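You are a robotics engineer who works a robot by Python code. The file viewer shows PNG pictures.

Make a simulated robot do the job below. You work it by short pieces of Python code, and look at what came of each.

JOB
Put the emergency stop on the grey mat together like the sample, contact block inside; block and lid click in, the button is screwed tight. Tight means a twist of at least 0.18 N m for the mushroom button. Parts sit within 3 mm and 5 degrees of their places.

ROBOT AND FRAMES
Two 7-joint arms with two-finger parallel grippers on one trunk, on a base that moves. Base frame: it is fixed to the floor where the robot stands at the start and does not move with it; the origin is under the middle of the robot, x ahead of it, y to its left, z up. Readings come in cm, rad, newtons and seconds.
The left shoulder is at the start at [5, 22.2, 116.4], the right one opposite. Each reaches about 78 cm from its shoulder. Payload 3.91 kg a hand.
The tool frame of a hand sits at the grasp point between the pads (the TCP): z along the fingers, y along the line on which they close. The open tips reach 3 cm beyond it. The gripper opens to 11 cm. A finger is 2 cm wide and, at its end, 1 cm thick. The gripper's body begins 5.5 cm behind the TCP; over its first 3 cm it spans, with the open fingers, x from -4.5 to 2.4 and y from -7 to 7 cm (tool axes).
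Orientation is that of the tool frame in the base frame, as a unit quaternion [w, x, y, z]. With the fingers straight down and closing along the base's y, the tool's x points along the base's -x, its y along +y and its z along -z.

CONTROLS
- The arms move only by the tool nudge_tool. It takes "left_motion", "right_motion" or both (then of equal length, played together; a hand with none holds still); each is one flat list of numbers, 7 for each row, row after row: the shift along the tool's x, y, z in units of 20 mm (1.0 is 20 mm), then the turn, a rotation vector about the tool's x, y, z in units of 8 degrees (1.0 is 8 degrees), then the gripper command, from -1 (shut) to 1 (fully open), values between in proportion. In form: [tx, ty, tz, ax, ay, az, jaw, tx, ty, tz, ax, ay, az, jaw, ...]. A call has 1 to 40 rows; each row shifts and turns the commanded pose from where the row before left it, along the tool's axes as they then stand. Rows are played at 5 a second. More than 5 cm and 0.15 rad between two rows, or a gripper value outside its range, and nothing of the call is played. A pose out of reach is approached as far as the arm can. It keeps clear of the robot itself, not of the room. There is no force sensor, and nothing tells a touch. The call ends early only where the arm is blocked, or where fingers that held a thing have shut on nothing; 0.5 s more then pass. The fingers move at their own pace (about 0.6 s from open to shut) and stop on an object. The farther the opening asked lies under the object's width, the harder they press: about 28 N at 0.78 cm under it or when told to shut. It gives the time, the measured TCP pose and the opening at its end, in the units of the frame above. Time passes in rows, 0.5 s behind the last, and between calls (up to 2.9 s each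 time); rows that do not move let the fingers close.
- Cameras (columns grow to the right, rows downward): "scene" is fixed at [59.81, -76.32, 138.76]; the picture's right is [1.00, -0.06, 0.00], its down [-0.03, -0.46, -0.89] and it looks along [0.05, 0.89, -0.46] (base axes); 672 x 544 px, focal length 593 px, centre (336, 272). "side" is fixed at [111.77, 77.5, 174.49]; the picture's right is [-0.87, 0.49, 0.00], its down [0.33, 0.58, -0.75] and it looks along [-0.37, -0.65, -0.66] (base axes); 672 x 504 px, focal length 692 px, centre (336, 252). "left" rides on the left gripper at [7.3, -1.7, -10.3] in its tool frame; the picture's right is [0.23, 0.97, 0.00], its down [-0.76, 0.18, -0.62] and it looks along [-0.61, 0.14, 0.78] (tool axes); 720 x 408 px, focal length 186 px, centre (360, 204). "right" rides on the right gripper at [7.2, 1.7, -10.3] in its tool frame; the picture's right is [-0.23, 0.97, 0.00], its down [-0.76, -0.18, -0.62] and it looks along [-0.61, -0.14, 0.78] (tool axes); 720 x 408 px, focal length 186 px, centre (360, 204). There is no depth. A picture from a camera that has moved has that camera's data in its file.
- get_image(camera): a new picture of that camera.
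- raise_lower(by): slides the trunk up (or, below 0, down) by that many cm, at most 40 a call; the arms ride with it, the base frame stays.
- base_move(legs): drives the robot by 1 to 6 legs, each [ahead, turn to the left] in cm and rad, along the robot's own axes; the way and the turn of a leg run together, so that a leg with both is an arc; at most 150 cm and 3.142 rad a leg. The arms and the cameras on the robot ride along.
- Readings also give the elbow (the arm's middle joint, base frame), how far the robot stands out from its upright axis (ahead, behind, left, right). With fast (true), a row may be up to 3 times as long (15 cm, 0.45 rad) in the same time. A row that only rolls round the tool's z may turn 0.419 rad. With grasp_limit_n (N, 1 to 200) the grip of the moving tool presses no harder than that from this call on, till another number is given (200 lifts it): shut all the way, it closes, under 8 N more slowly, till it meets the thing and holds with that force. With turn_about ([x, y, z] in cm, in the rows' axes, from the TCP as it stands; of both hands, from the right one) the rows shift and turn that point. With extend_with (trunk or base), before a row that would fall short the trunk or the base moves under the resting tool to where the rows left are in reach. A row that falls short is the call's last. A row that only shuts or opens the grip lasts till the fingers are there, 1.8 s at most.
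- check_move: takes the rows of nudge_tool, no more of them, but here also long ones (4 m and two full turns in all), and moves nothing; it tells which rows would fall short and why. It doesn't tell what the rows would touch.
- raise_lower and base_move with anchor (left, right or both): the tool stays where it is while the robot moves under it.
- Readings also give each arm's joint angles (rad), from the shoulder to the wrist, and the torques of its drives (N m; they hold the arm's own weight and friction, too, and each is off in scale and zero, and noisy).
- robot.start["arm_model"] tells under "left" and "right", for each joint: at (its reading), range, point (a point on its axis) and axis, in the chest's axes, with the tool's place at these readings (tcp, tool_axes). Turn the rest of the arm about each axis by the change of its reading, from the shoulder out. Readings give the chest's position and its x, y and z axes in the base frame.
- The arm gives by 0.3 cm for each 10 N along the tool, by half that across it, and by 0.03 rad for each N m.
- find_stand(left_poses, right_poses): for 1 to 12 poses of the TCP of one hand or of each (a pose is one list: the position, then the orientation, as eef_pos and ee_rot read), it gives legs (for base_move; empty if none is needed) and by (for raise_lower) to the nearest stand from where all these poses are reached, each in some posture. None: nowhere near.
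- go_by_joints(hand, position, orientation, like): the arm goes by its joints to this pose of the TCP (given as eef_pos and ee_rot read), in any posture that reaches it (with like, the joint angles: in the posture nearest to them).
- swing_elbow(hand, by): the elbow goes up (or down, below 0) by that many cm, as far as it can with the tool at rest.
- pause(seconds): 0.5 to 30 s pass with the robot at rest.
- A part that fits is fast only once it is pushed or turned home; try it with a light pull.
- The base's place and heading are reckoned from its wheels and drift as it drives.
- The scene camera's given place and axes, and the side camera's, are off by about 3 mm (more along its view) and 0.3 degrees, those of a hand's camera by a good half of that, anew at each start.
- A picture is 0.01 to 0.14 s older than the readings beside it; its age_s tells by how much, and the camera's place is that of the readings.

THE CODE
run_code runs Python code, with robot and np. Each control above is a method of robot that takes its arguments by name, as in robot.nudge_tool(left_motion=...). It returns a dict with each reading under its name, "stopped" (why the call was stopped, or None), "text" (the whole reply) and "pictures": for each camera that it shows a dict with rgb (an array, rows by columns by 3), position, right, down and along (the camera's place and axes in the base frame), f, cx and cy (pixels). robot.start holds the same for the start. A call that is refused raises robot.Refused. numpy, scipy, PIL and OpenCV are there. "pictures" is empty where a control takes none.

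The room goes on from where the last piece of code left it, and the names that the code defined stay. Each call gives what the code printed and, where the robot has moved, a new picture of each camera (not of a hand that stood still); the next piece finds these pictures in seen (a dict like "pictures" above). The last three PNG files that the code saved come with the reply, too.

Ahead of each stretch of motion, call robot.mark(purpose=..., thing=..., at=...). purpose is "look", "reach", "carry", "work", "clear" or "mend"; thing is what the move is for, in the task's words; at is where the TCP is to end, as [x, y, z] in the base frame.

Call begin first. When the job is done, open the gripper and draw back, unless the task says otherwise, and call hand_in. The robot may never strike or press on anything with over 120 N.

Request:
begin()

```text
The code runs in /workdir/runs/start0.
t: 0.0
left_eef_pos: [37.39, 15.18, 105.45]
left_ee_rot: [0.0, -0.001, 1.0, 0.0]
left_opening: 11.02
left_joint angles: [1.838, 0.787, -1.597, 2.039, -1.33, 1.63, -1.885]
left_joint torques: [9.69, -0.94, 5.21, -1.55, -0.06, -0.15, -0.13]
left_elbow: [26.45, 42.07, 122.26]
right_eef_pos: [31.71, -12.69, 106.06]
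right_ee_rot: [0.0, 0.0, 1.0, -0.001]
right_opening: 11.0
right_joint angles: [1.522, 0.698, -1.18, 2.218, -1.377, 1.878, -1.599]
right_joint torques: [10.58, -0.17, 5.37, -0.07, -0.02, -0.04, 0.0]
right_elbow: [29.01, -39.94, 116.22]
trunk travel left (down, up): [-40.6, 7.6]
robot x, y, heading: [0.05, 0.22, 0.001]
stands out: [41.9, 29.3, 47.8, 46.7]
chest position: [0.11, -0.03, 116.47]
chest axes: [[1.0, 0.0, 0.0], [0.0, 1.0, 0.0], [0.0, 0.0, 1.0]]
at 0 s; pictures: scene, right, left, side
```

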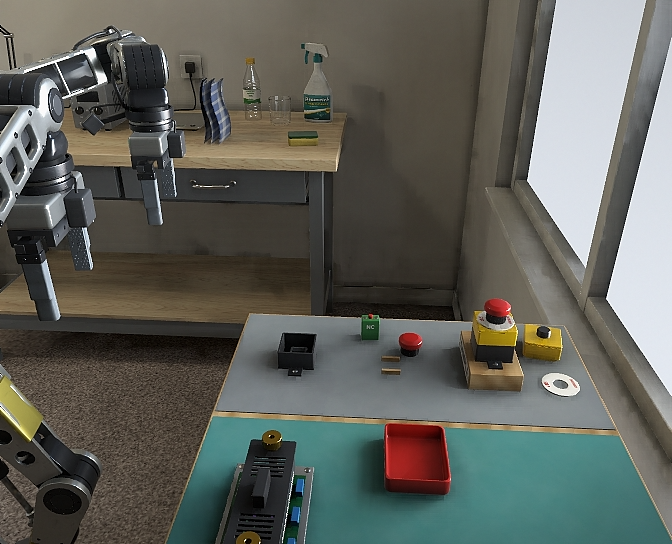

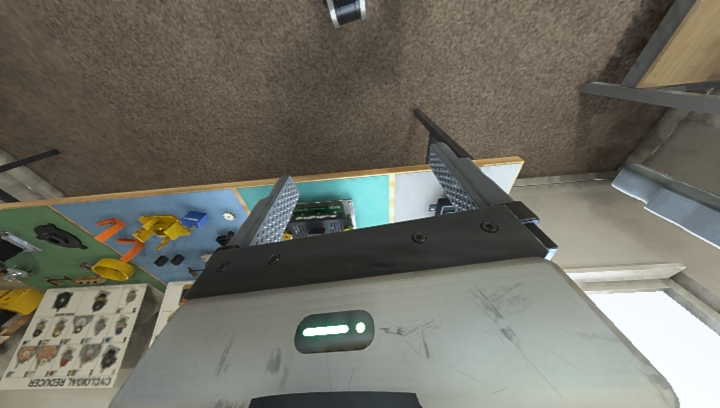

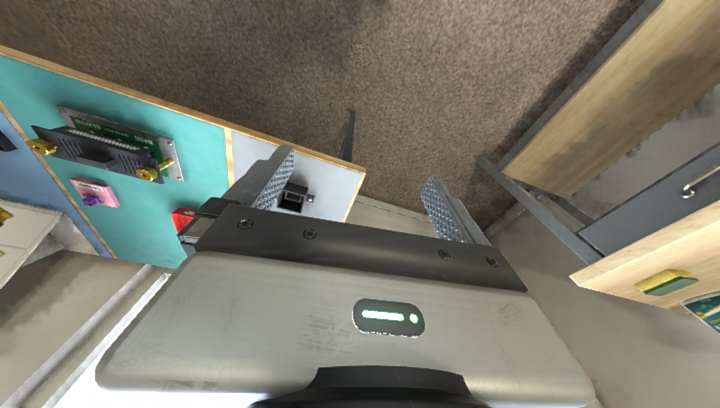

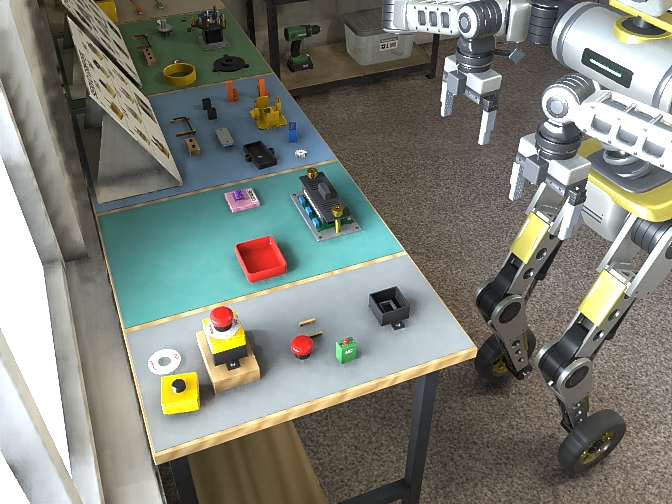

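```python
from PIL import Image
import cv2, json
S=robot.start
print(S.keys())
print(S['arm_model'])
P=S['pictures']
for k,p in P.items():
    print(k,{a:(b if a!='rgb' else b.shape) for a,b in p.items()})
def crop(p,box,s,name):
    im=Image.fromarray(np.asarray(p['rgb']).astype(np.uint8)).crop(box)
    im=im.resize((im.width*s,im.height*s),Image.BICUBIC); im.save(name)
crop(P['scene'],(260,280,600,420),4,'a.png')
crop(P['side'],(130,270,430,430),4,'b.png')
```

```text
dict_keys(['stopped', 'text', 't', 'left_eef_pos', 'left_ee_rot', 'left_opening', 'left_joint angles', 'left_joint torques', 'left_elbow', 'right_eef_pos', 'right_ee_rot', 'right_opening', 'right_joint angles', 'right_joint torques', 'right_elbow', 'trunk travel left (down, up)', 'robot x, y, heading', 'stands out', 'chest position', 'chest axes', 'pictures', 'arm_model'])
{'left': {'at': [1.83801, 0.78749, -1.59663, 2.03785, -1.32907, 1.63101, -1.88478], 'range': [[-1.15192, 2.96706], [-0.40143, 2.56563], [-2.56563, 2.56563], [0.03491, 2.51327], [-2.86234, 2.86234], [-2.00713, 2.00713], [-3.00197, 3.00197]], 'point': [[5.0, 15.78, 0.0], [5.0, 22.22, 0.0], [11.08, 28.55, 1.66], [26.63, 41.9, 5.87], [31.32, 33.79, 6.91], [37.39, 15.21, 8.1], [37.39, 15.2, 2.6]], 'axis': [[0.0, -1.0, 0.0], [-0.264, 0.0, 0.9645], [-0.6805, -0.7086, -0.1863], [0.2462, 0.0183, -0.9691], [-0.3097, 0.9489, -0.0608], [0.9506, 0.3103, 0.0004], [-0.0005, 0.0005, 1.0]], 'slides': [False, False, False, False, False, False, False], 'tcp': [37.4, 15.2, -10.9], 'tool_axes': [[-1.0, -0.0015, -0.0005], [-0.0015, 1.0, -0.0005], [0.0005, -0.0005, -1.0]]}, 'right': {'at': [1.52263, 0.69848, -1.17967, 2.21919, -1.37741, 1.87867, -1.59802], 'range': [[-1.15192, 2.96706], [-0.40143, 2.56563], [-2.56563, 2.56563], [0.03491, 2.51327], [-2.86234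, 2.86234], [-2.00713, 2.00713], [-3.00197, 3.00197]], 'point': [[5.0, -15.78, 0.0], [5.0, -22.22, 0.0], [11.83, -27.96, -0.33], [28.99, -39.94, -0.39], [31.19, -31.34, 2.76], [31.7, -12.68, 8.7], [31.7, -12.68, 3.2]], 'axis': [[0.0, -1.0, 0.0], [-0.0482, 0.0, -0.9988], [0.765, -0.643, -0.0369], [-0.2003, -0.292, 0.9352], [0.026, 0.9526, 0.303], [-0.9996, 0.0273, 0.0], [0.0, -0.0001, -1.0]], 'slides': [False, False, False, False, False, False, False], 'tcp': [31.7, -12.68, -10.3], 'tool_axes': [[-1.0, 0.0, 0.0], [0.0, 1.0, -0.0001], [0.0, -0.0001, -1.0]]}}
scene {'position': array([ 59.81, -76.32, 138.76]), 'right': array([ 0.9984, -0.0566,  0.    ]), 'down': array([-0.0262, -0.462 , -0.8865]), 'along': array([ 0.0502,  0.8851, -0.4627]), 'f': 593.0, 'cx': 336.0, 'cy': 272.0, 'age_s': 0.04, 'rgb': (544, 672, 3)}
right {'position': array([ 24.37, -11.02, 116.5 ]), 'right': array([ 2.282e-01,  9.736e-01, -1.000e-04]), 'down': array([ 0.7615, -0.1785,  0.6231]), 'along': array([ 0.6066, -0.1423, -0.7821]), 'f': 186.1, 'cx': 360.0, 'cy': 204.0, 'age_s': 0.048, 'rgb': (408, 720, 3)}
left {'position': array([ 30.21,  13.53, 115.88]), 'right': array([-2.289e-01,  9.735e-01, -2.000e-04]), 'down': array([0.7613, 0.1791, 0.6232]), 'along': array([ 0.6067,  0.1424, -0.782 ]), 'f': 186.1, 'cx': 360.0, 'cy': 204.0, 'age_s': 0.018, 'rgb': (408, 720, 3)}
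side {'position': array([111.77,  77.5 , 174.49]), 'right': array([-0.8692,  0.4944,  0.    ]), 'down': array([ 0.3273,  0.5755, -0.7494]), 'along': array([-0.3705, -0.6514, -0.6621]), 'f': 692.4, 'cx': 336.0, 'cy': 252.0, 'age_s': 0.032, 'rgb': (504, 672, 3)}
at 0 s; pictures: a.png, b.png
```

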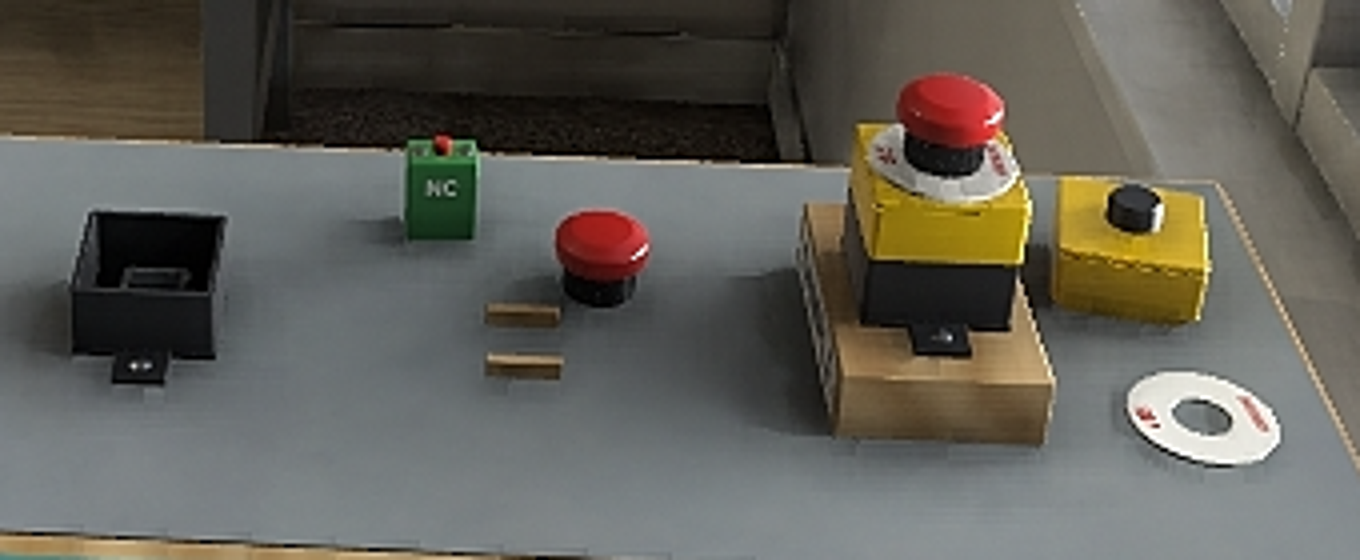

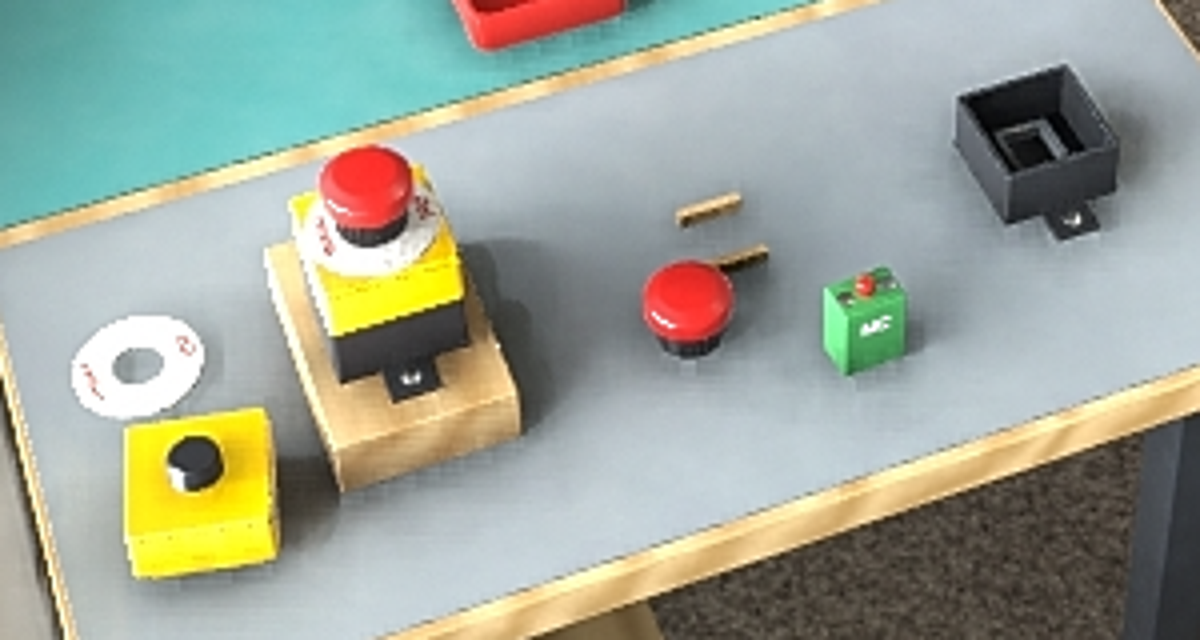

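```python
def avg(cam,n=6):
    ims=[]
    for i in range(n):
        r=robot.get_image(camera=cam); p=r['pictures'][cam]; ims.append(np.asarray(p['rgb']).astype(float))
    p=dict(p); p['rgb']=np.mean(ims,0); return p
sc=avg('scene'); sd=avg('side')
from PIL import ImageDraw
def cropg(p,box,s,name=None,gam=1.0,step=10):
    a=np.clip(np.asarray(p['rgb']).astype(float),0,255)
    a=(255*(a/255)**gam).astype(np.uint8)
    im=Image.fromarray(a).crop(box)
    im=im.resize((im.width*s,im.height*s),Image.BICUBIC)
    d=ImageDraw.Draw(im)
    for x in range((box[0]+step-1)//step*step,box[2],step):
        X=(x-box[0])*s; d.line([(X,0),(X,8)],fill=(255,0,255)); d.text((X+2,8),str(x),fill=(255,0,255))
    for y in range((box[1]+step-1)//step*step,box[3],step):
        Y=(y-box[1])*s; d.line([(0,Y),(8,Y)],fill=(255,0,255)); d.text((10,Y-4),str(y),fill=(255,0,255))
    if name: im.save(name)
    return im
def hcat(ims,name):
    W=sum(i.width for i in ims); H=max(i.height for i in ims)
    o=Image.new('RGB',(W,H)); x=0
    for i in ims: o.paste(i,(x,0)); x+=i.width
    o.save(name)
hcat([cropg(sc,(270,322,326,386),12,gam=0.55),cropg(sd,(360,276,420,340),12,gam=0.7)],'a.png')
hcat([cropg(sc,(450,290,590,410),6),cropg(sd,(140,295,270,420),6)],'b.png')
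hcat([cropg(sc,(350,305,430,385),9),cropg(sd,(280,305,365,375),9)],'c.png')
```

```text
at 0 s; pictures: a.png, b.png, c.png
```

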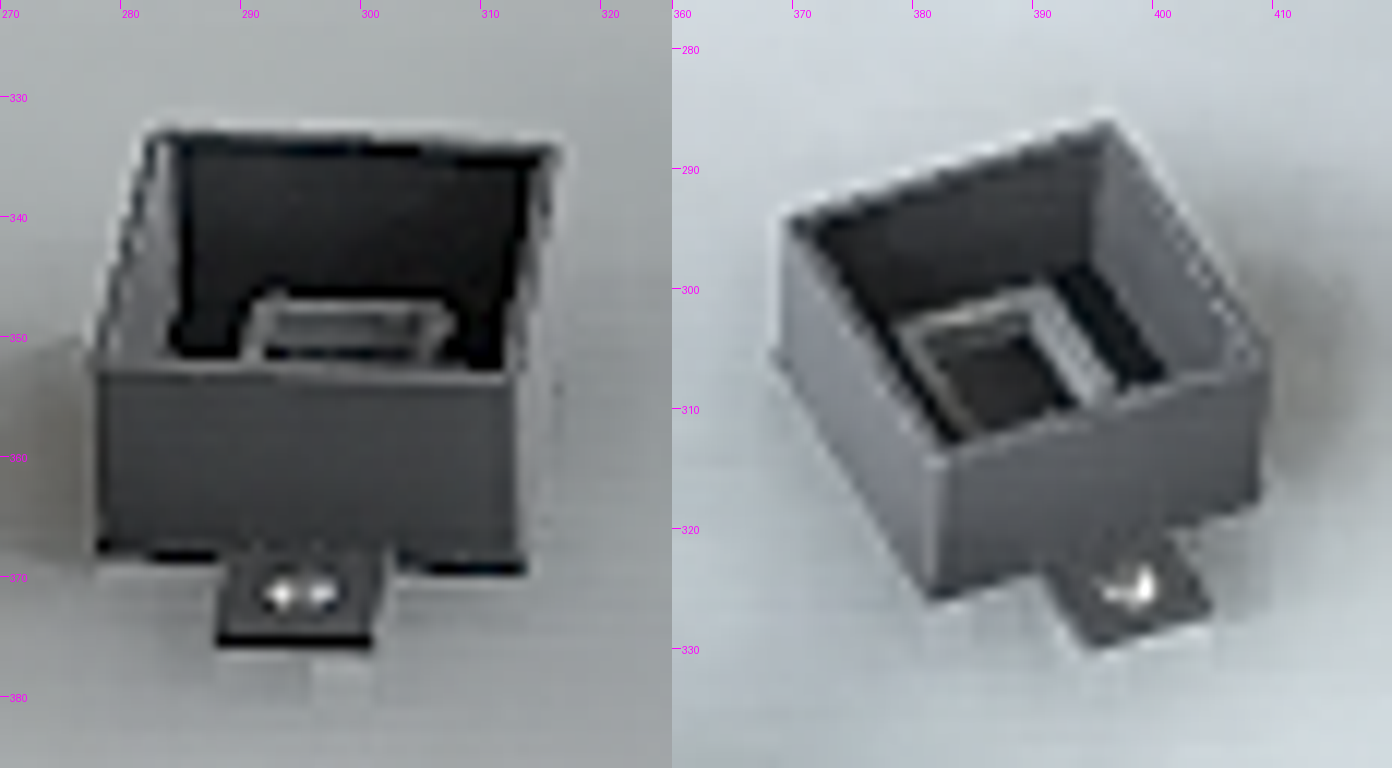

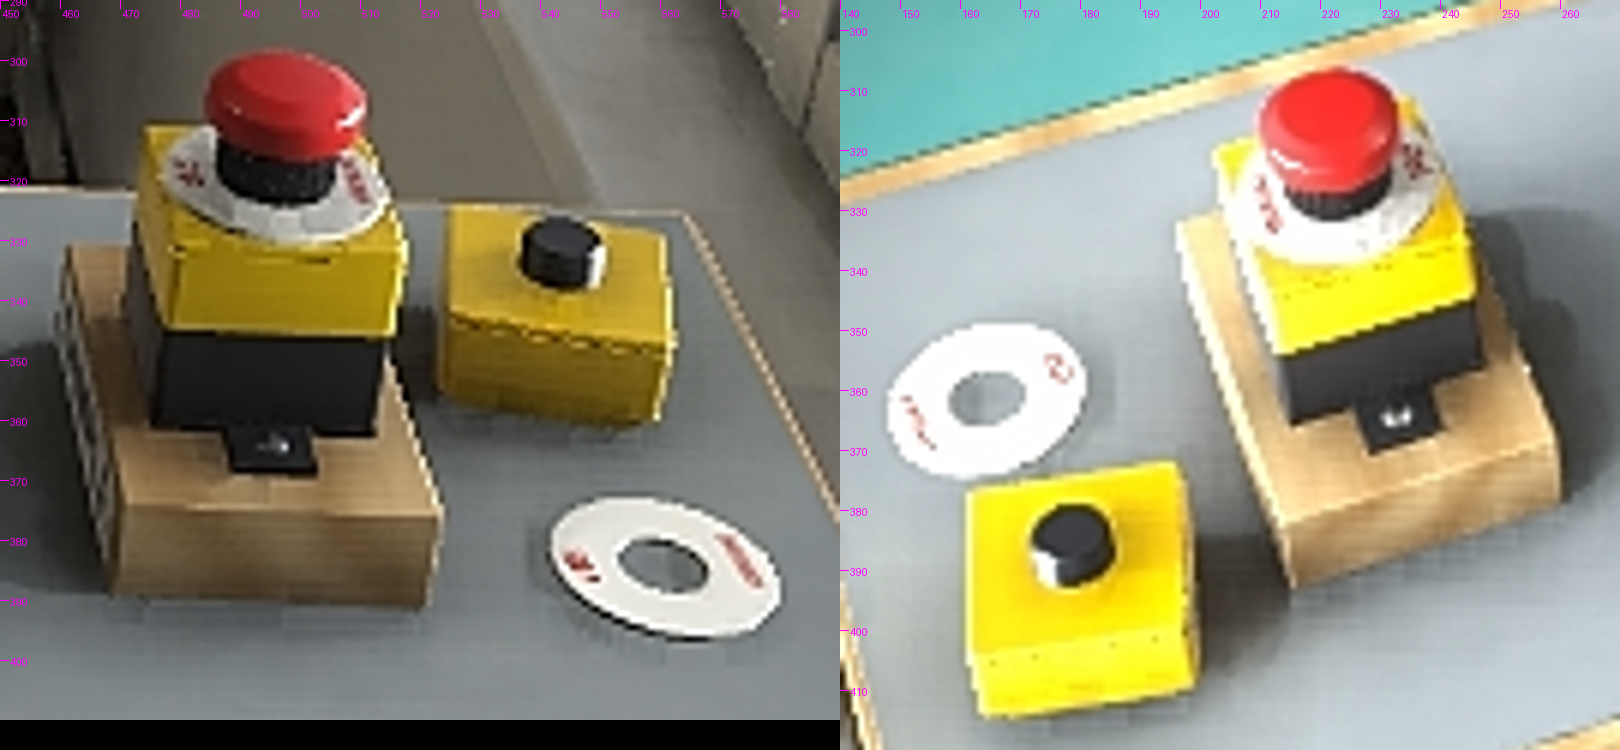

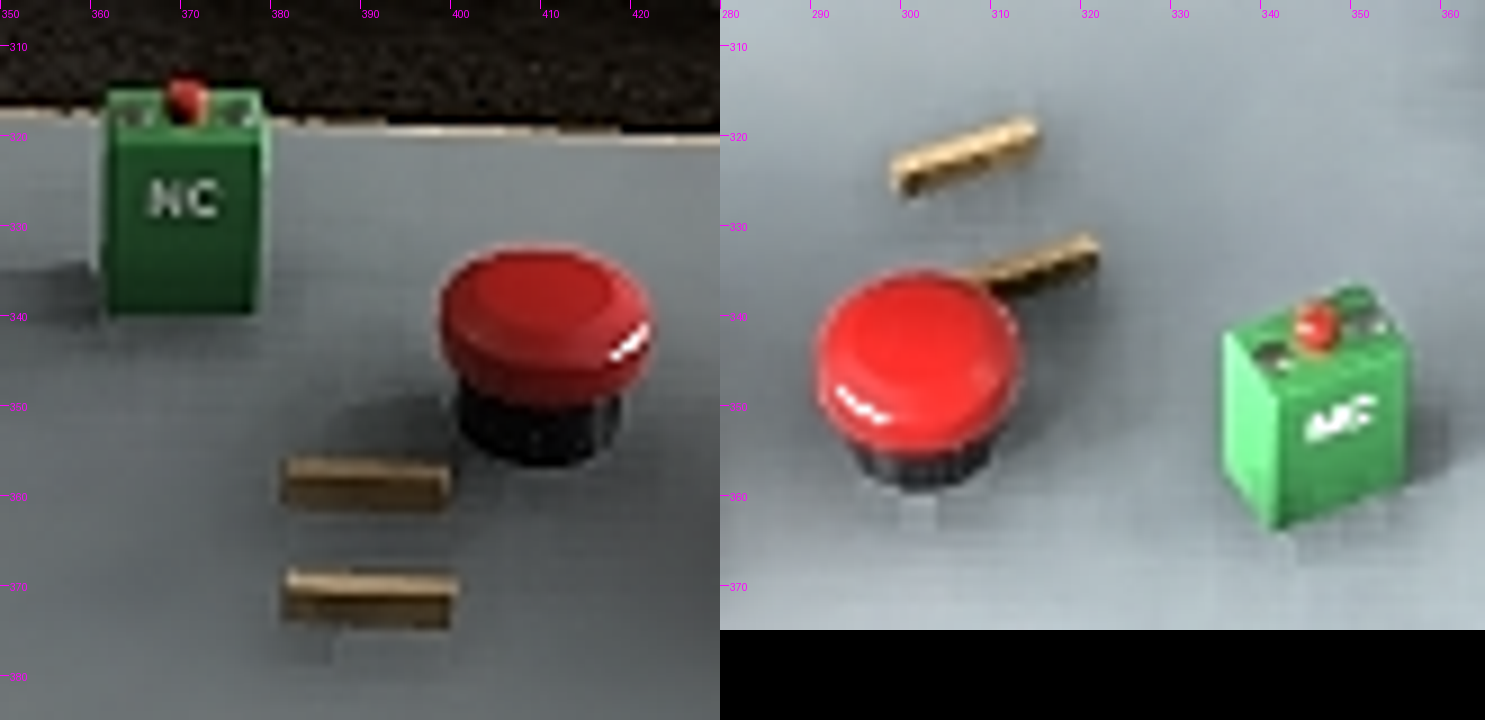

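```python
def ray(p,uv):
    d=np.array(p['along'])+np.array(p['right'])*(uv[0]-p['cx'])/p['f']+np.array(p['down'])*(uv[1]-p['cy'])/p['f']
    return np.array(p['position'],float),d/np.linalg.norm(d)
def tri(*obs):
    A=np.zeros((3,3));b=np.zeros(3);R=[]
    for p,uv in obs:
        o,d=ray(p,uv);M=np.eye(3)-np.outer(d,d);A+=M;b+=M@o;R.append((o,M))
    x=np.linalg.solve(A,b)
    return x,[float(np.linalg.norm(M@(x-o))) for o,M in R]
def onz(p,uv,z):
    o,d=ray(p,uv);return o+d*(z-o[2])/d[2]
def proj(p,X):
    X=np.asarray(X,float)-np.array(p['position']);z=X@np.array(p['along'])
    return np.stack([p['cx']+p['f']*(X@np.array(p['right']))/z,p['cy']+p['f']*(X@np.array(p['down']))/z],-1)
np.set_printoptions(precision=2,suppress=True,linewidth=150)
pts={
'base -x+y':((282.5,332.8),(410,305.3)),
'base +x+y':((316.6,334.2),(382.2,314.2)),
'base +x-y':((313.3,353.3),(369.25,294)),
'base -x-y':((277.8,352.5),(396.5,286)),
'base bot +x-y':((313.8,370),(368.4,306)),
'disc c':((450+663/6,290+565/6),(140+147/6,295+398/6)),
'lid stud top':((450+562/6,290+236/6),(140+235/6,295+533/6)),
'lid top -x+y':((450+447/6,290+204/6),(140+348/6,295+622/6)),
'lid top +x+y':((450+664/6,290+234/6),(140+128/6,295+652/6)),
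'lid top +x-y':((450+673/6,290+345/6),(140+127/6,295+490/6)),
'lid top -x-y':((450+443/6,290+310/6),(140+336/6,295+461/6)),
'btn top':((350+545/9,305+286/9),(280+197/9,305+333/9)),
'sample btn top':((450+286/6,290+82/6),(140+488/6,295+108/6)),
'blk plunger':((350+186/9,305+88/9),(280+597/9,305+315/9)),
'blk top +x+y':((350+262/9,305+90/9),(280+560/9,305+390/9)),
'blk top +x-y':((350+262/9,305+142/9),(280+503/9,305+335/9)),
'blk top -x-y':((350+105/9,305+142/9),(280+638/9,305+286/9)),
'blk top -x+y':((350+107/9,305+90/9),(280+692/9,305+342/9)),
'rail1 +x':((350+457/9,305+583/9),(280+172/9,305+165/9)),
'rail1 -x':((350+285/9,305+577/9),(280+317/9,305+122/9)),
'table corner -x+y':((248.5,313.5),(476,350)),
'table corner +x+y':((564.5,325),(155,456)),
}
for k,(a,b) in pts.items():
    x,e=tri((sc,a),(sd,b));print(k,x,np.round(e,2))
```

```text
base -x+y [55.94  7.43 83.54] [0.41 0.41]
base +x+y [61.6  6.8 83.5] [0.35 0.35]
base +x-y [60.94  1.3  83.55] [0.36 0.36]
base -x-y [55.29  1.93 83.46] [0.37 0.37]
base bot +x-y [60.96  1.24 80.31] [0.37 0.37]
disc c [99.12 -4.63 80.52] [0.2 0.2]
lid stud top [99.19  4.61 84.66] [0.18 0.18]
lid top -x+y [97.37  8.05 83.57] [0.25 0.25]
lid top +x+y [102.86   6.1   83.63] [0.18 0.18]
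lid top +x-y [101.07   0.86  83.54] [0.22 0.22]
lid top -x-y [95.57  2.8  83.55] [0.37 0.37]
btn top [77.23  5.45 83.36] [0.33 0.33]
sample btn top [89.25  0.56 92.32] [0.22 0.22]
blk plunger [71.01 10.07 85.  ] [0.35 0.35]
blk top +x+y [72.45 10.91 84.44] [0.21 0.21]
blk top +x-y [72.44  9.12 84.32] [0.42 0.42]
blk top -x-y [69.51  9.29 84.28] [0.46 0.46]
blk top -x+y [69.56 11.09 84.39] [0.3 0.3]
rail1 +x [74.77 -0.52 81.15] [0.33 0.33]
rail1 -x [71.7  -0.15 81.14] [0.27 0.27]
table corner -x+y [49.4  19.57 79.92] [0.71 0.71]
table corner +x+y [106.64  12.37  80.28] [0.14 0.14]
at 0 s; pictures: none, as the robot has not moved
```

```python
from scipy.spatial.transform import Rotation as Rot
def q2R(q): return Rot.from_quat([q[1],q[2],q[3],q[0]]).as_matrix()
def R2q(R):
    q=Rot.from_matrix(R).as_quat(); return [float(q[3]),float(q[0]),float(q[1]),float(q[2])]
R0=np.diag([-1.,1,-1])
def Rz(d): return Rot.from_euler('z',d,degrees=True).as_matrix()
def Rdown(yaw): return Rz(yaw)@R0
L0=P['left'];Rr0=P['right']
print('bench foot',onz(L0,(484,160),0),onz(Rr0,(582,88),0))
print('bench top corner',tri((sc,(338,155)),(L0,(583,290))))
print('table leg foot',onz(L0,(353,111),0),onz(Rr0,(417,111),0))
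print('knee R',tri((sc,(63,503)),(sd,(500,300))),'knee L',tri((sc,(80,475)),(sd,(562,375))))
print('wheel L',onz(sd,(595,443),10),'wheel R',onz(sd,(505,357),10))
print('wall corner floor',onz(sc,(455,305),0))
poses=[[71,10,86]+R2q(Rdown(-3)),[58.4,4.4,86]+R2q(Rdown(-97)),[58.4,4.4,97]+R2q(Rdown(-97)),[99.2,4.5,84]+R2q(Rdown(-110)),[99.1,-4.6,83.4]+R2q(Rdown(-97)),[99.1,-4.6,98]+R2q(Rdown(-97)),[77.2,5.4,84]+R2q(Rdown(-60))]
r=robot.find_stand(left_poses=poses);print(r['text'])
cropg(sd,(440,0,672,504),3,'a.png',step=20)
cropg(sc,(0,0,672,544),2,'b.png',step=50,gam=0.7)
```

```text
bench foot [ 64.39 106.87   0.  ] [ 64.59 101.48   0.  ]
bench top corner (array([70.02, 94.5 , 87.76]), [0.6095324723671008, 0.6095324723670981])
table leg foot [55.1  15.26  0.  ] [55.9  15.09  0.  ]
knee R (array([19.29, -3.8 , 57.6 ]), [1.46956683190886, 1.469566831908847]) knee L (array([13.61, 14.41, 45.44]), [1.156224902606754, 1.1562249026067475])
wheel L [-2.84 19.24 10.  ] wheel R [ -1.25 -16.53  10.  ]
wall corner floor [127.31 153.5    0.  ]
legs: [[0.0, 0.661], [85.51, 0.0], [0.0, -2.232]]
by: 0.0
at 0 s; pictures: scene, side, a.png, b.png
```

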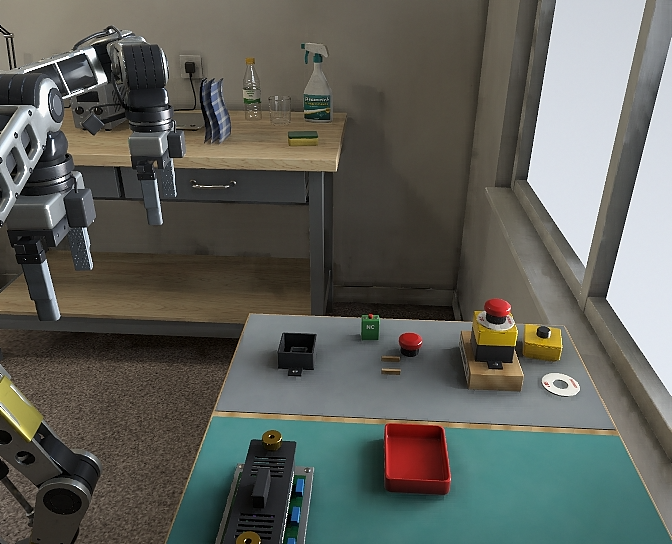

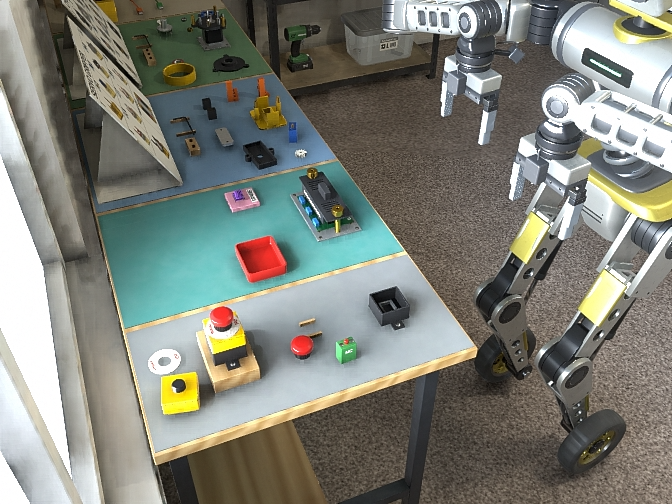

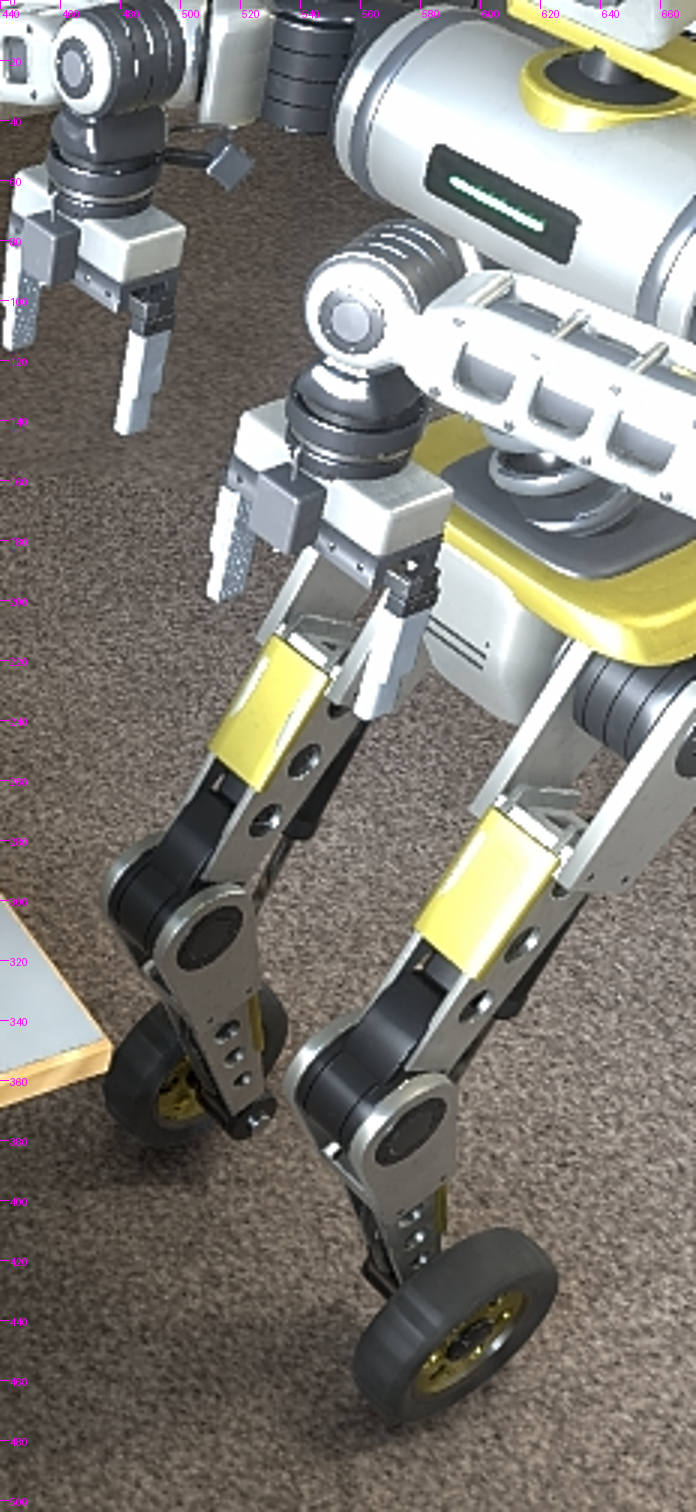

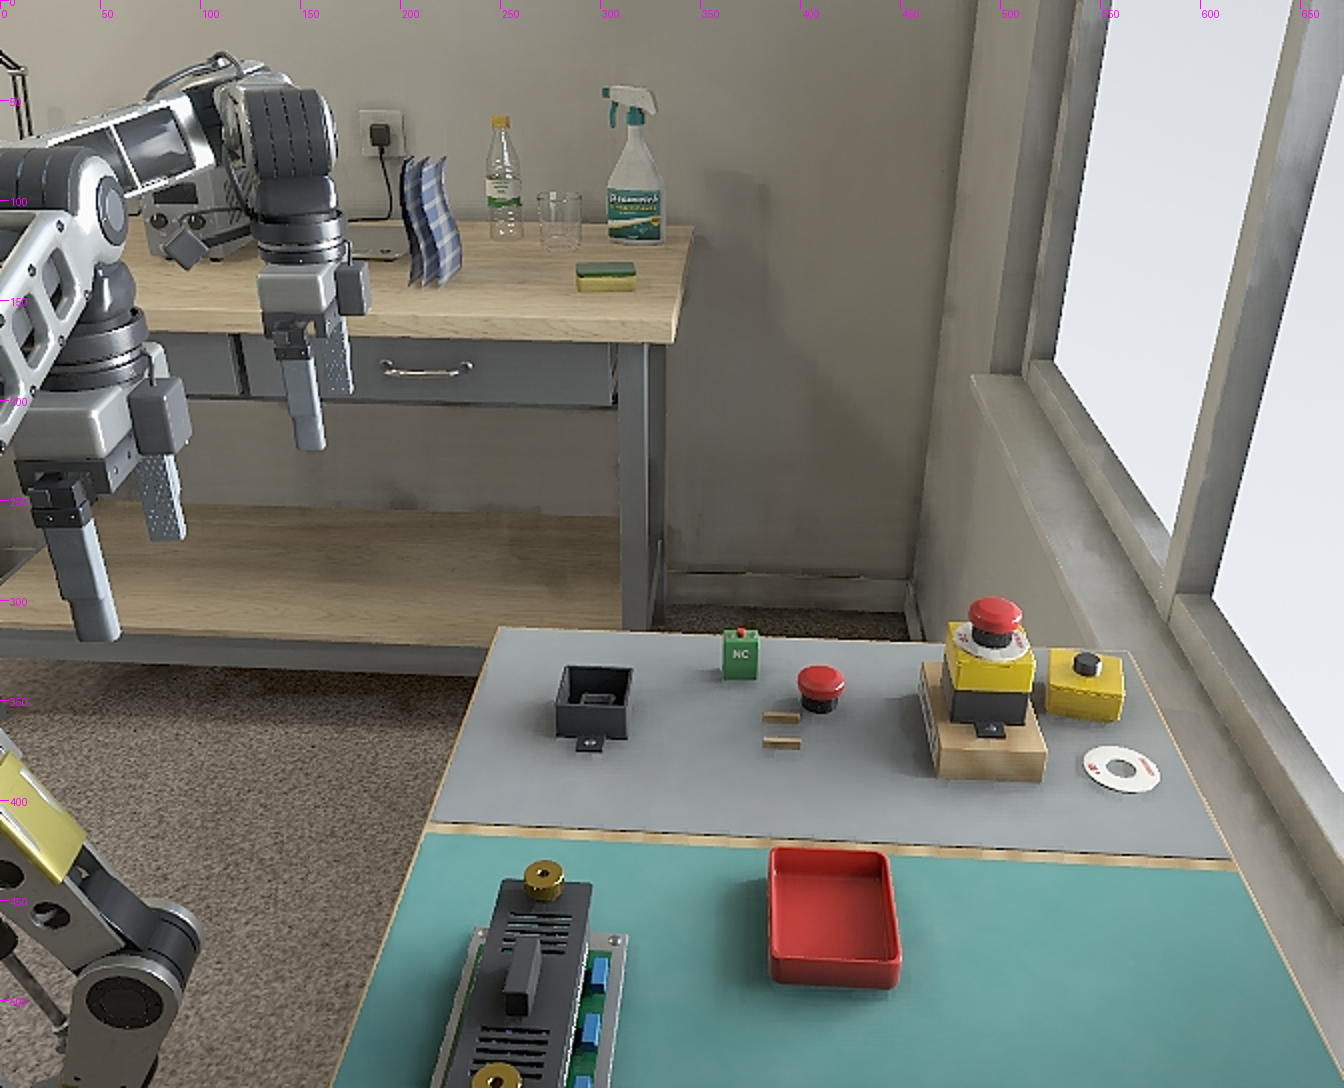

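```python
cropg(sd,(0,0,260,504),3,'a.png',step=20)
hcat([cropg(sc,(70,90,200,235),6,gam=0.7),cropg(sd,(495,110,615,250),6,gam=0.9)],'b.png')
cropg(sc,(440,140,672,544),3,'c.png',step=20,gam=0.8)
```

```text
at 0 s; pictures: a.png, b.png, c.png
```

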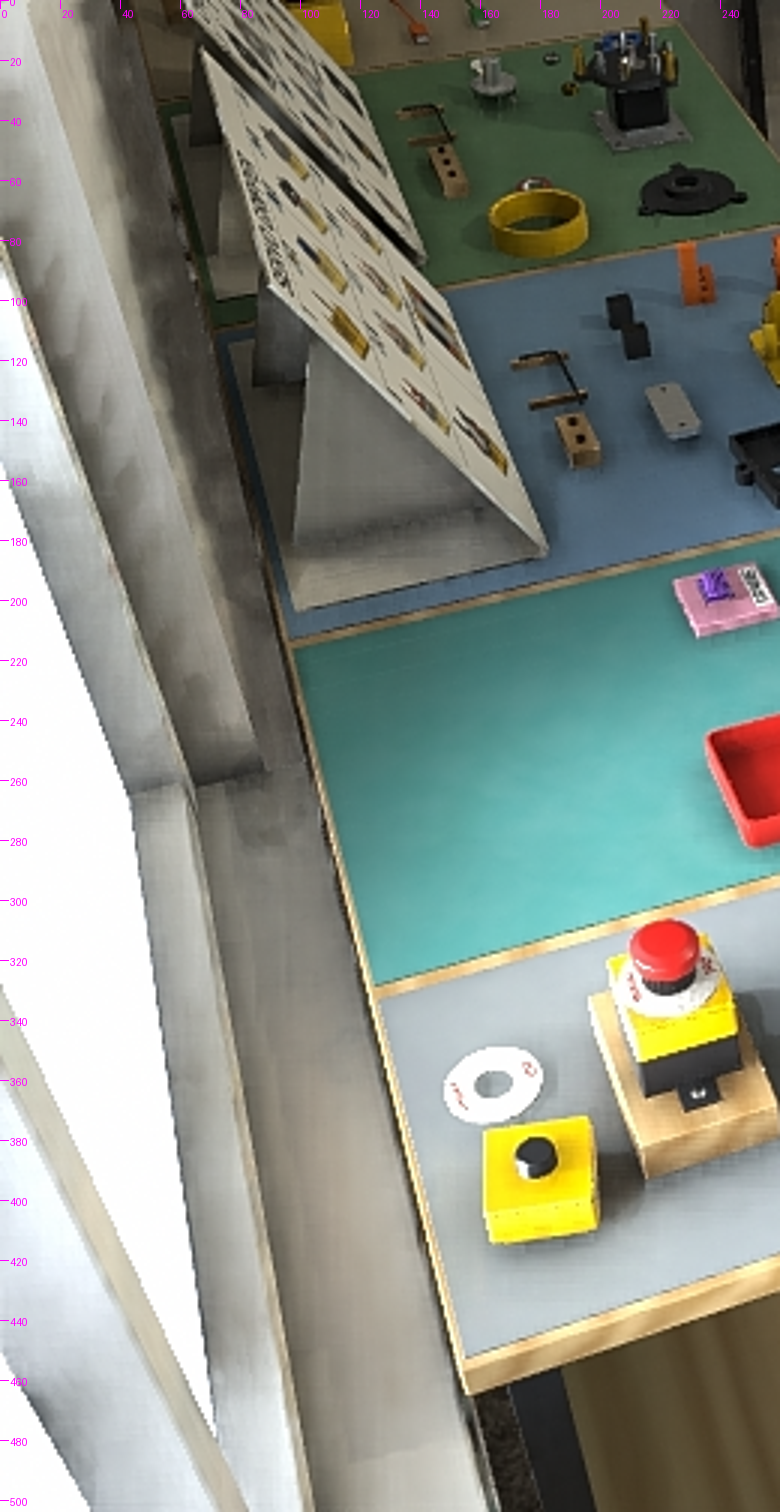

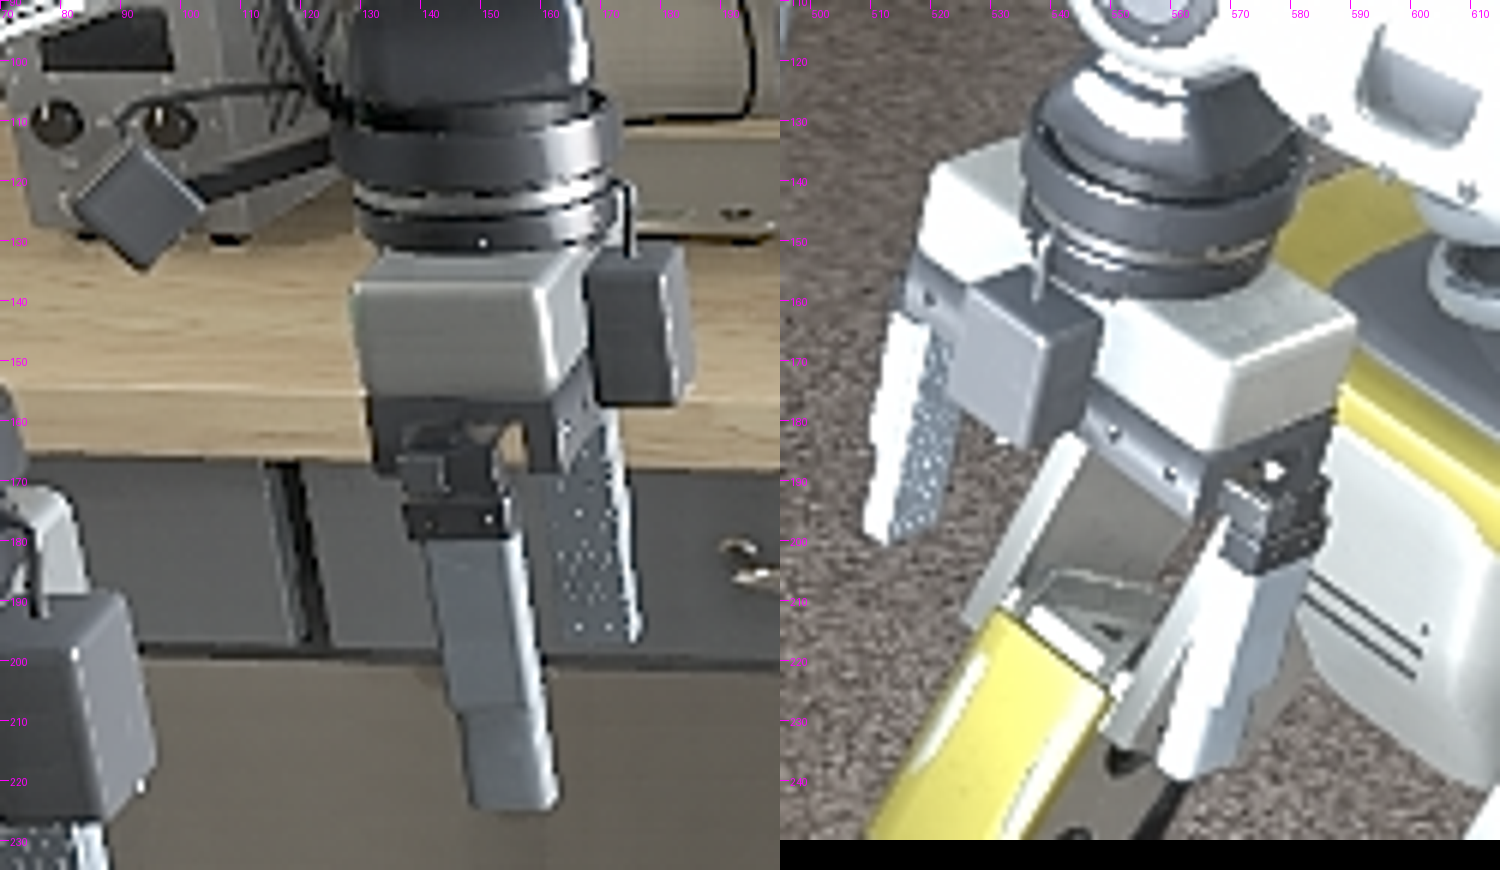

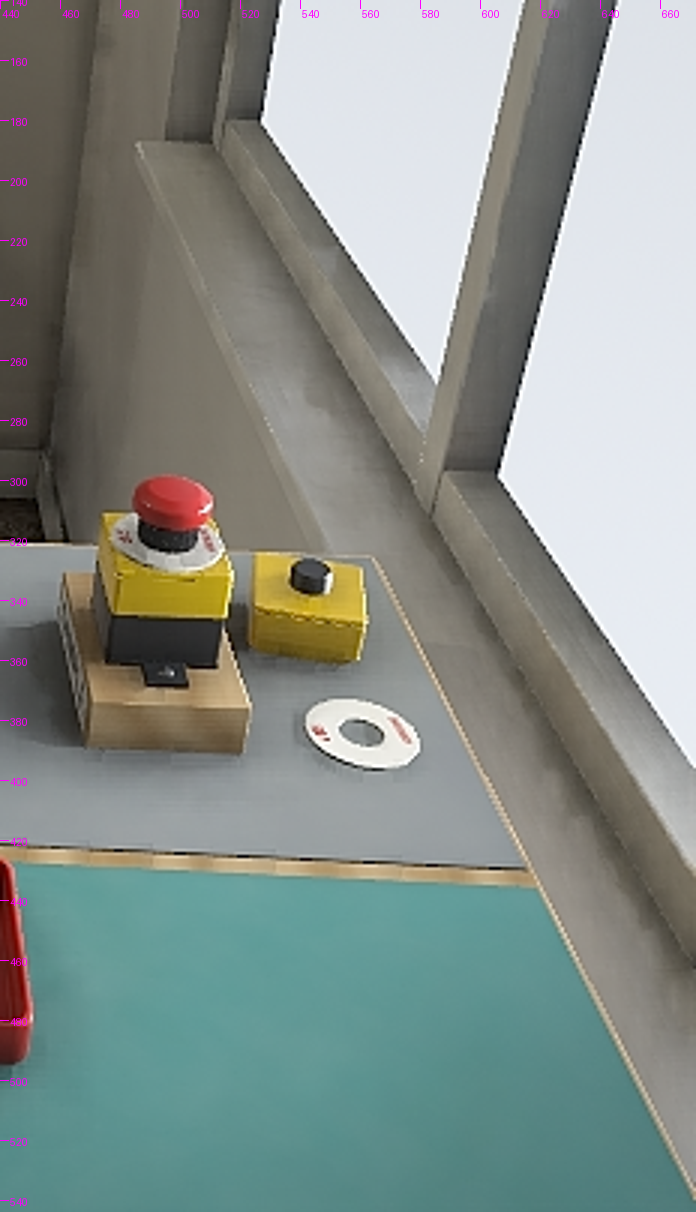

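```python
def plane(p,a,b):
    o,d1=ray(p,a);_,d2=ray(p,b);n=np.cross(d1,d2);n/=np.linalg.norm(n);return n,n@o
def line_at_y(pl1,pl2,y):
    A=np.array([pl1[0],pl2[0],[0,1,0]]);return np.linalg.solve(A,[pl1[1],pl2[1],y])
for nm,a,b in [('sill',((486,188),(549,324)),((157,466),(167,504))),('frame top',((587,298),(672,433)),((62,260),(100,480)))]:
    p1=plane(sc,*a);p2=plane(sd,*b)
    print(nm,[line_at_y(p1,p2,y) for y in (-10,20,50)])
# arm model
AM=S['arm_model']
def fk(hand,q,full=False):
    m=AM[hand];R=np.eye(3);t=np.zeros(3);pts=[];axs=[]
    for i in range(7):
        p=np.array(m['point'][i]);a=np.array(m['axis'][i]);a=a/np.linalg.norm(a)
        pts.append(R@p+t);axs.append(R@a)
        Ri=Rot.from_rotvec(a*(q[i]-m['at'][i])).as_matrix()
        t=R@(p-Ri@p)+t;R=R@Ri
    tcp=R@np.array(m['tcp'])+t;Rt=R@np.array(m['tool_axes']).T
    return (tcp,Rt,np.array(pts),np.array(axs)) if full else (tcp,Rt)
def ik(hand,p,R,q0,qrest=None,it=200):
    q=np.array(q0,float);rg=np.array(AM[hand]['range'])
    for k in range(it):
        t,Rt,pts,axs=fk(hand,q,True)
        e=np.r_[(p-t)/30,Rot.from_matrix(R@Rt.T).as_rotvec()]
        J=np.vstack([np.cross(axs,t-pts).T/30,axs.T])
        Ji=J.T@np.linalg.inv(J@J.T+1e-4*np.eye(6))
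        dq=Ji@e
        if qrest is not None: dq+=(np.eye(7)-Ji@J)@(0.1*(np.array(qrest)-q)*np.array([1,1,1,1,1,1,0]))
        n=np.abs(dq).max()
        if n>0.15:dq*=0.15/n
        q=np.clip(q+dq,rg[:,0],rg[:,1])
    return q,np.linalg.norm(e)
def teststand(x,y,h,zc,poses,hand='left'):
    Rb=Rz(h);c=np.array([x,y,zc]);q=AM[hand]['at']
    for nm,p,yaw in poses:
        q,e=ik(hand,Rb.T@(np.array(p)-c),Rb.T@Rdown(yaw),q,AM[hand]['at'])
        el=Rb@fk(hand,q,True)[2][3]+c
        print(nm,q,round(e,3),'elbow',el)
ps=[('blk',[71,10,86],-183),('blk',[71,10,86],-3),('base',[58.4,4.4,86],-97),('lid',[99.2,4.5,84.5],-110),('lid',[99.2,4.5,84.5],-200),('disc',[99.1,-4.6,83.4],-187),('disc',[99.1,-4.6,83.4],-97),('btn',[77.2,5.4,85],-97),('base',[58.4,4.4,92],-97)]
teststand(56,47,-97,116.4,ps)
print()
teststand(62,47,-97,116.4,ps)
print()
teststand(62,47,-97,116.4,[ps[0],ps[1],ps[2],ps[7],ps[8]],'right')
```

```text
sill [array([104.52, -10.  ,  73.89]), array([107.87,  20.  ,  74.61]), array([111.23,  50.  ,  75.33])]
frame top [array([112.71, -10.  ,  78.13]), array([116.57,  20.  ,  77.64]), array([120.43,  50.  ,  77.15])]
blk [ 1.66  0.87 -2.1   2.12 -1.78  1.15 -3.  ] 0.36 elbow [ 96.39  16.31 117.21]
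blk [ 1.47  0.92 -1.87  2.12 -1.83  1.28 -0.25] 0.0 elbow [ 97.49  17.4  113.77]
base [ 1.46  0.46 -1.81  1.71 -1.71  1.3  -1.85] 0.0 elbow [ 85.39  10.78 113.  ]
lid [ 1.49  1.44 -1.91  1.63 -1.61  1.15 -3.  ] 0.161 elbow [105.76  30.03 115.27]
lid [ 1.52  1.44 -1.95  1.63 -1.61  1.15 -3.  ] 1.731 elbow [105.76  29.99 115.39]
disc [ 1.33  1.13 -1.71  1.18 -1.53  1.2  -3.  ] 1.664 elbow [101.63  22.28 112.67]
disc [ 1.39  1.13 -1.81  1.18 -1.49  1.17 -3.  ] 0.096 elbow [101.53  21.99 113.38]
btn [ 1.46  1.04 -1.87  1.95 -1.78  1.23 -2.19] 0.0 elbow [100.01  19.97 114.03]
base [ 1.57  0.48 -1.75  1.77 -1.6   1.39 -1.85] 0.0 elbow [ 86.08  10.78 116.15]

blk [ 1.58  0.68 -1.99  2.05 -1.77  1.2  -3.  ] 0.234 elbow [ 97.6   13.08 115.8 ]
blk [ 1.46  0.71 -1.85  2.05 -1.82  1.3  -0.12] 0.0 elbow [ 98.41  13.73 113.23]
base [ 1.46  0.26 -1.81  1.56 -1.68  1.31 -1.82] 0.0 elbow [ 85.69   9.82 112.69]
lid [ 1.48  1.37 -1.9   1.76 -1.67  1.17 -2.95] 0.0 elbow [111.06  28.15 115.06]
lid [ 1.6   1.36 -2.05  1.76 -1.65  1.14 -3.  ] 1.516 elbow [110.97  27.85 115.76]
disc [ 1.4   1.08 -1.8   1.32 -1.56  1.18 -3.  ] 1.466 elbow [106.79  21.04 113.26]
disc [ 1.42  1.08 -1.83  1.32 -1.54  1.17 -2.9 ] 0.0 elbow [106.73  20.92 113.54]
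btn [ 1.46  0.87 -1.86  1.93 -1.78  1.25 -2.03] 0.0 elbow [102.19  16.32 113.45]
base [ 1.57  0.29 -1.74  1.62 -1.58  1.4  -1.81] 0.0 elbow [ 86.34   9.65 116.  ]

blk [ 1.26 -0.17 -1.62  1.34 -1.88  1.51 -0.11] 0.0 elbow [ 42.99  16.56 107.34]
blk [ 1.34 -0.18 -1.71  1.34 -1.77  1.43 -3.  ] 0.23 elbow [ 43.12  15.98 109.47]
base [ 1.25  0.18 -1.54  1.47 -1.88  1.51 -1.84] 0.0 elbow [ 32.61  17.17 107.23]
btn [ 1.25 -0.4  -1.62  0.77 -1.84  1.44 -1.87] 0.18 elbow [ 49.63  18.05 107.96]
base [ 1.35  0.19 -1.48  1.53 -1.79  1.61 -1.81] 0.0 elbow [ 32.18  16.45 110.23]
at 0 s; pictures: none, as the robot has not moved
```

```python
from scipy.optimize import least_squares
def drive(legs,s=(0.05,0.22,0.001),n=40):
    x,y,h=s;out=[]
    for d,a in legs:
        for i in range(n):
            h+=a/n/2;x+=d/n*np.cos(h);y+=d/n*np.sin(h);h+=a/n/2;out.append((x,y,h))
    return np.array(out)
goal=np.array([50,48,np.radians(-97)])
def mk(v): return [[4,v[0]],[v[1],-0.5],[14,v[2]]]
v=least_squares(lambda v:drive(mk(v))[-1]-goal,[1.1,55,-2.3]).x
legs=mk(v);print(legs)
tr=drive(legs)
def bp(tr,p): return tr[:,:2]+np.c_[np.cos(tr[:,2])*p[0]-np.sin(tr[:,2])*p[1],np.sin(tr[:,2])*p[0]+np.cos(tr[:,2])*p[1]]
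U=np.array([np.cos(-0.122),np.sin(-0.122)]);V=np.array([-U[1],U[0]])
def dtable(X):
    u=(X-[49.4,19.6])@U;w=(X-[49.4,19.6])@V
    return np.hypot(np.maximum(-u,0),np.maximum(w,0)).min()
for p in [(0,0),(12,-22),(12,22),(-12,-22),(22,-19),(22,19),(-29,-15)]: print(p,round(dtable(bp(tr,p)),1), 'max y',bp(tr,p)[:,1].max().round(1))
e=bp(tr,(26.45,42.07));print('elbow to wall',((105.6+0.112*e[:,1]-e[:,0])*0.994).min(), e[:,1].max())
ps=[('blk',[71,10,86],-3),('base',[58.4,4.4,86],-97),('lid',[99.2,4.5,100],-20),('lid',[99.2,4.5,84.5],-20),('disc',[99.1,-4.6,83.4],-7),('btn',[77.2,5.4,85],160),('base',[58.4,4.4,92],160),('base',[58.4,4.4,92],20)]
teststand(50,48,-97,116.4,ps)
```

```text
[[4, np.float64(1.1881280851820888)], [np.float64(63.75648712738314), -0.5], [14, np.float64(-2.382097459616589)]]
(0, 0) 28.4 max y 54.6
(12, -22) 9.3 max y 43.9
(12, 22) 16.3 max y 79.1
(-12, -22) 9.3 max y 62.6
(22, -19) 4.0 max y 52.6
(22, 19) 6.3 max y 81.9
(-29, -15) 22.1 max y 78.6
elbow to wall 11.730062129507639 103.47487349014978
blk [ 1.48  1.11 -1.88  2.11 -1.82  1.26 -0.46] 0.0 elbow [ 95.26  22.49 114.4 ]
base [ 1.47  0.64 -1.82  1.78 -1.72  1.29 -1.96] 0.0 elbow [ 84.43  13.65 113.38]
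lid [ 1.76  1.52 -1.69  1.51 -1.57  1.65 -1.81] 0.0 elbow [100.42  33.26 116.84]
lid [ 1.47  1.43 -1.9   1.41 -1.51  1.15 -1.82] 0.0 elbow [ 99.71  30.89 115.18]
disc [ 1.36  1.08 -1.79  0.89 -1.39  1.19 -1.78] 0.0 elbow [ 94.69  22.03 112.63]
btn [ 1.47  1.18 -1.88  1.89 -1.74  1.21  2.09] 0.0 elbow [ 96.45  24.17 114.54]
base [ 1.58  0.67 -1.76  1.84 -1.61  1.39  2.52] 0.0 elbow [ 85.17  13.85 116.27]
base [ 1.58  0.67 -1.76  1.84 -1.61  1.39  0.08] 0.0 elbow [ 85.16  13.84 116.27]
at 0 s; pictures: none, as the robot has not moved
```

```python
robot.mark(purpose="reach",thing="contact block (stand at the table's end, from where all parts are reached)",at=[60.5,9,105.5])
r=robot.base_move(legs=[[float(a),float(b)] for a,b in legs]);print(r['text']);last=r
```

```text
t: 12.3
left_eef_pos: [58.46, 8.15, 105.51]
left_ee_rot: [0.0, 0.756, 0.654, 0.001]
left_opening: 11.02
left_joint angles: [1.836, 0.787, -1.595, 2.037, -1.33, 1.632, -1.883]
left_joint torques: [9.33, -1.12, 5.62, -1.54, -0.07, -0.19, -0.18]
left_elbow: [86.53, 15.02, 122.2]
right_eef_pos: [31.77, 17.8, 106.1]
right_ee_rot: [0.0, 0.757, 0.654, -0.001]
right_opening: 11.0
right_joint angles: [1.522, 0.698, -1.18, 2.218, -1.379, 1.88, -1.597]
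right_joint torques: [10.99, -0.43, 5.04, -0.4, -0.07, -0.01, 0.05]
right_elbow: [5.11, 24.92, 115.95]
trunk travel left (down, up): [-40.6, 7.6]
robot x, y, heading: [48.98, 47.41, -1.717]
stands out: [41.9, 29.3, 47.8, 46.7]
chest position: [48.95, 47.48, 116.25]
chest axes: [[-0.1456, -0.9893, 0.0], [0.9893, -0.1456, -0.0002], [0.0002, 0.0, 1.0]]
cut short: leg 3
at 12 s; pictures: scene, right, left, side
```

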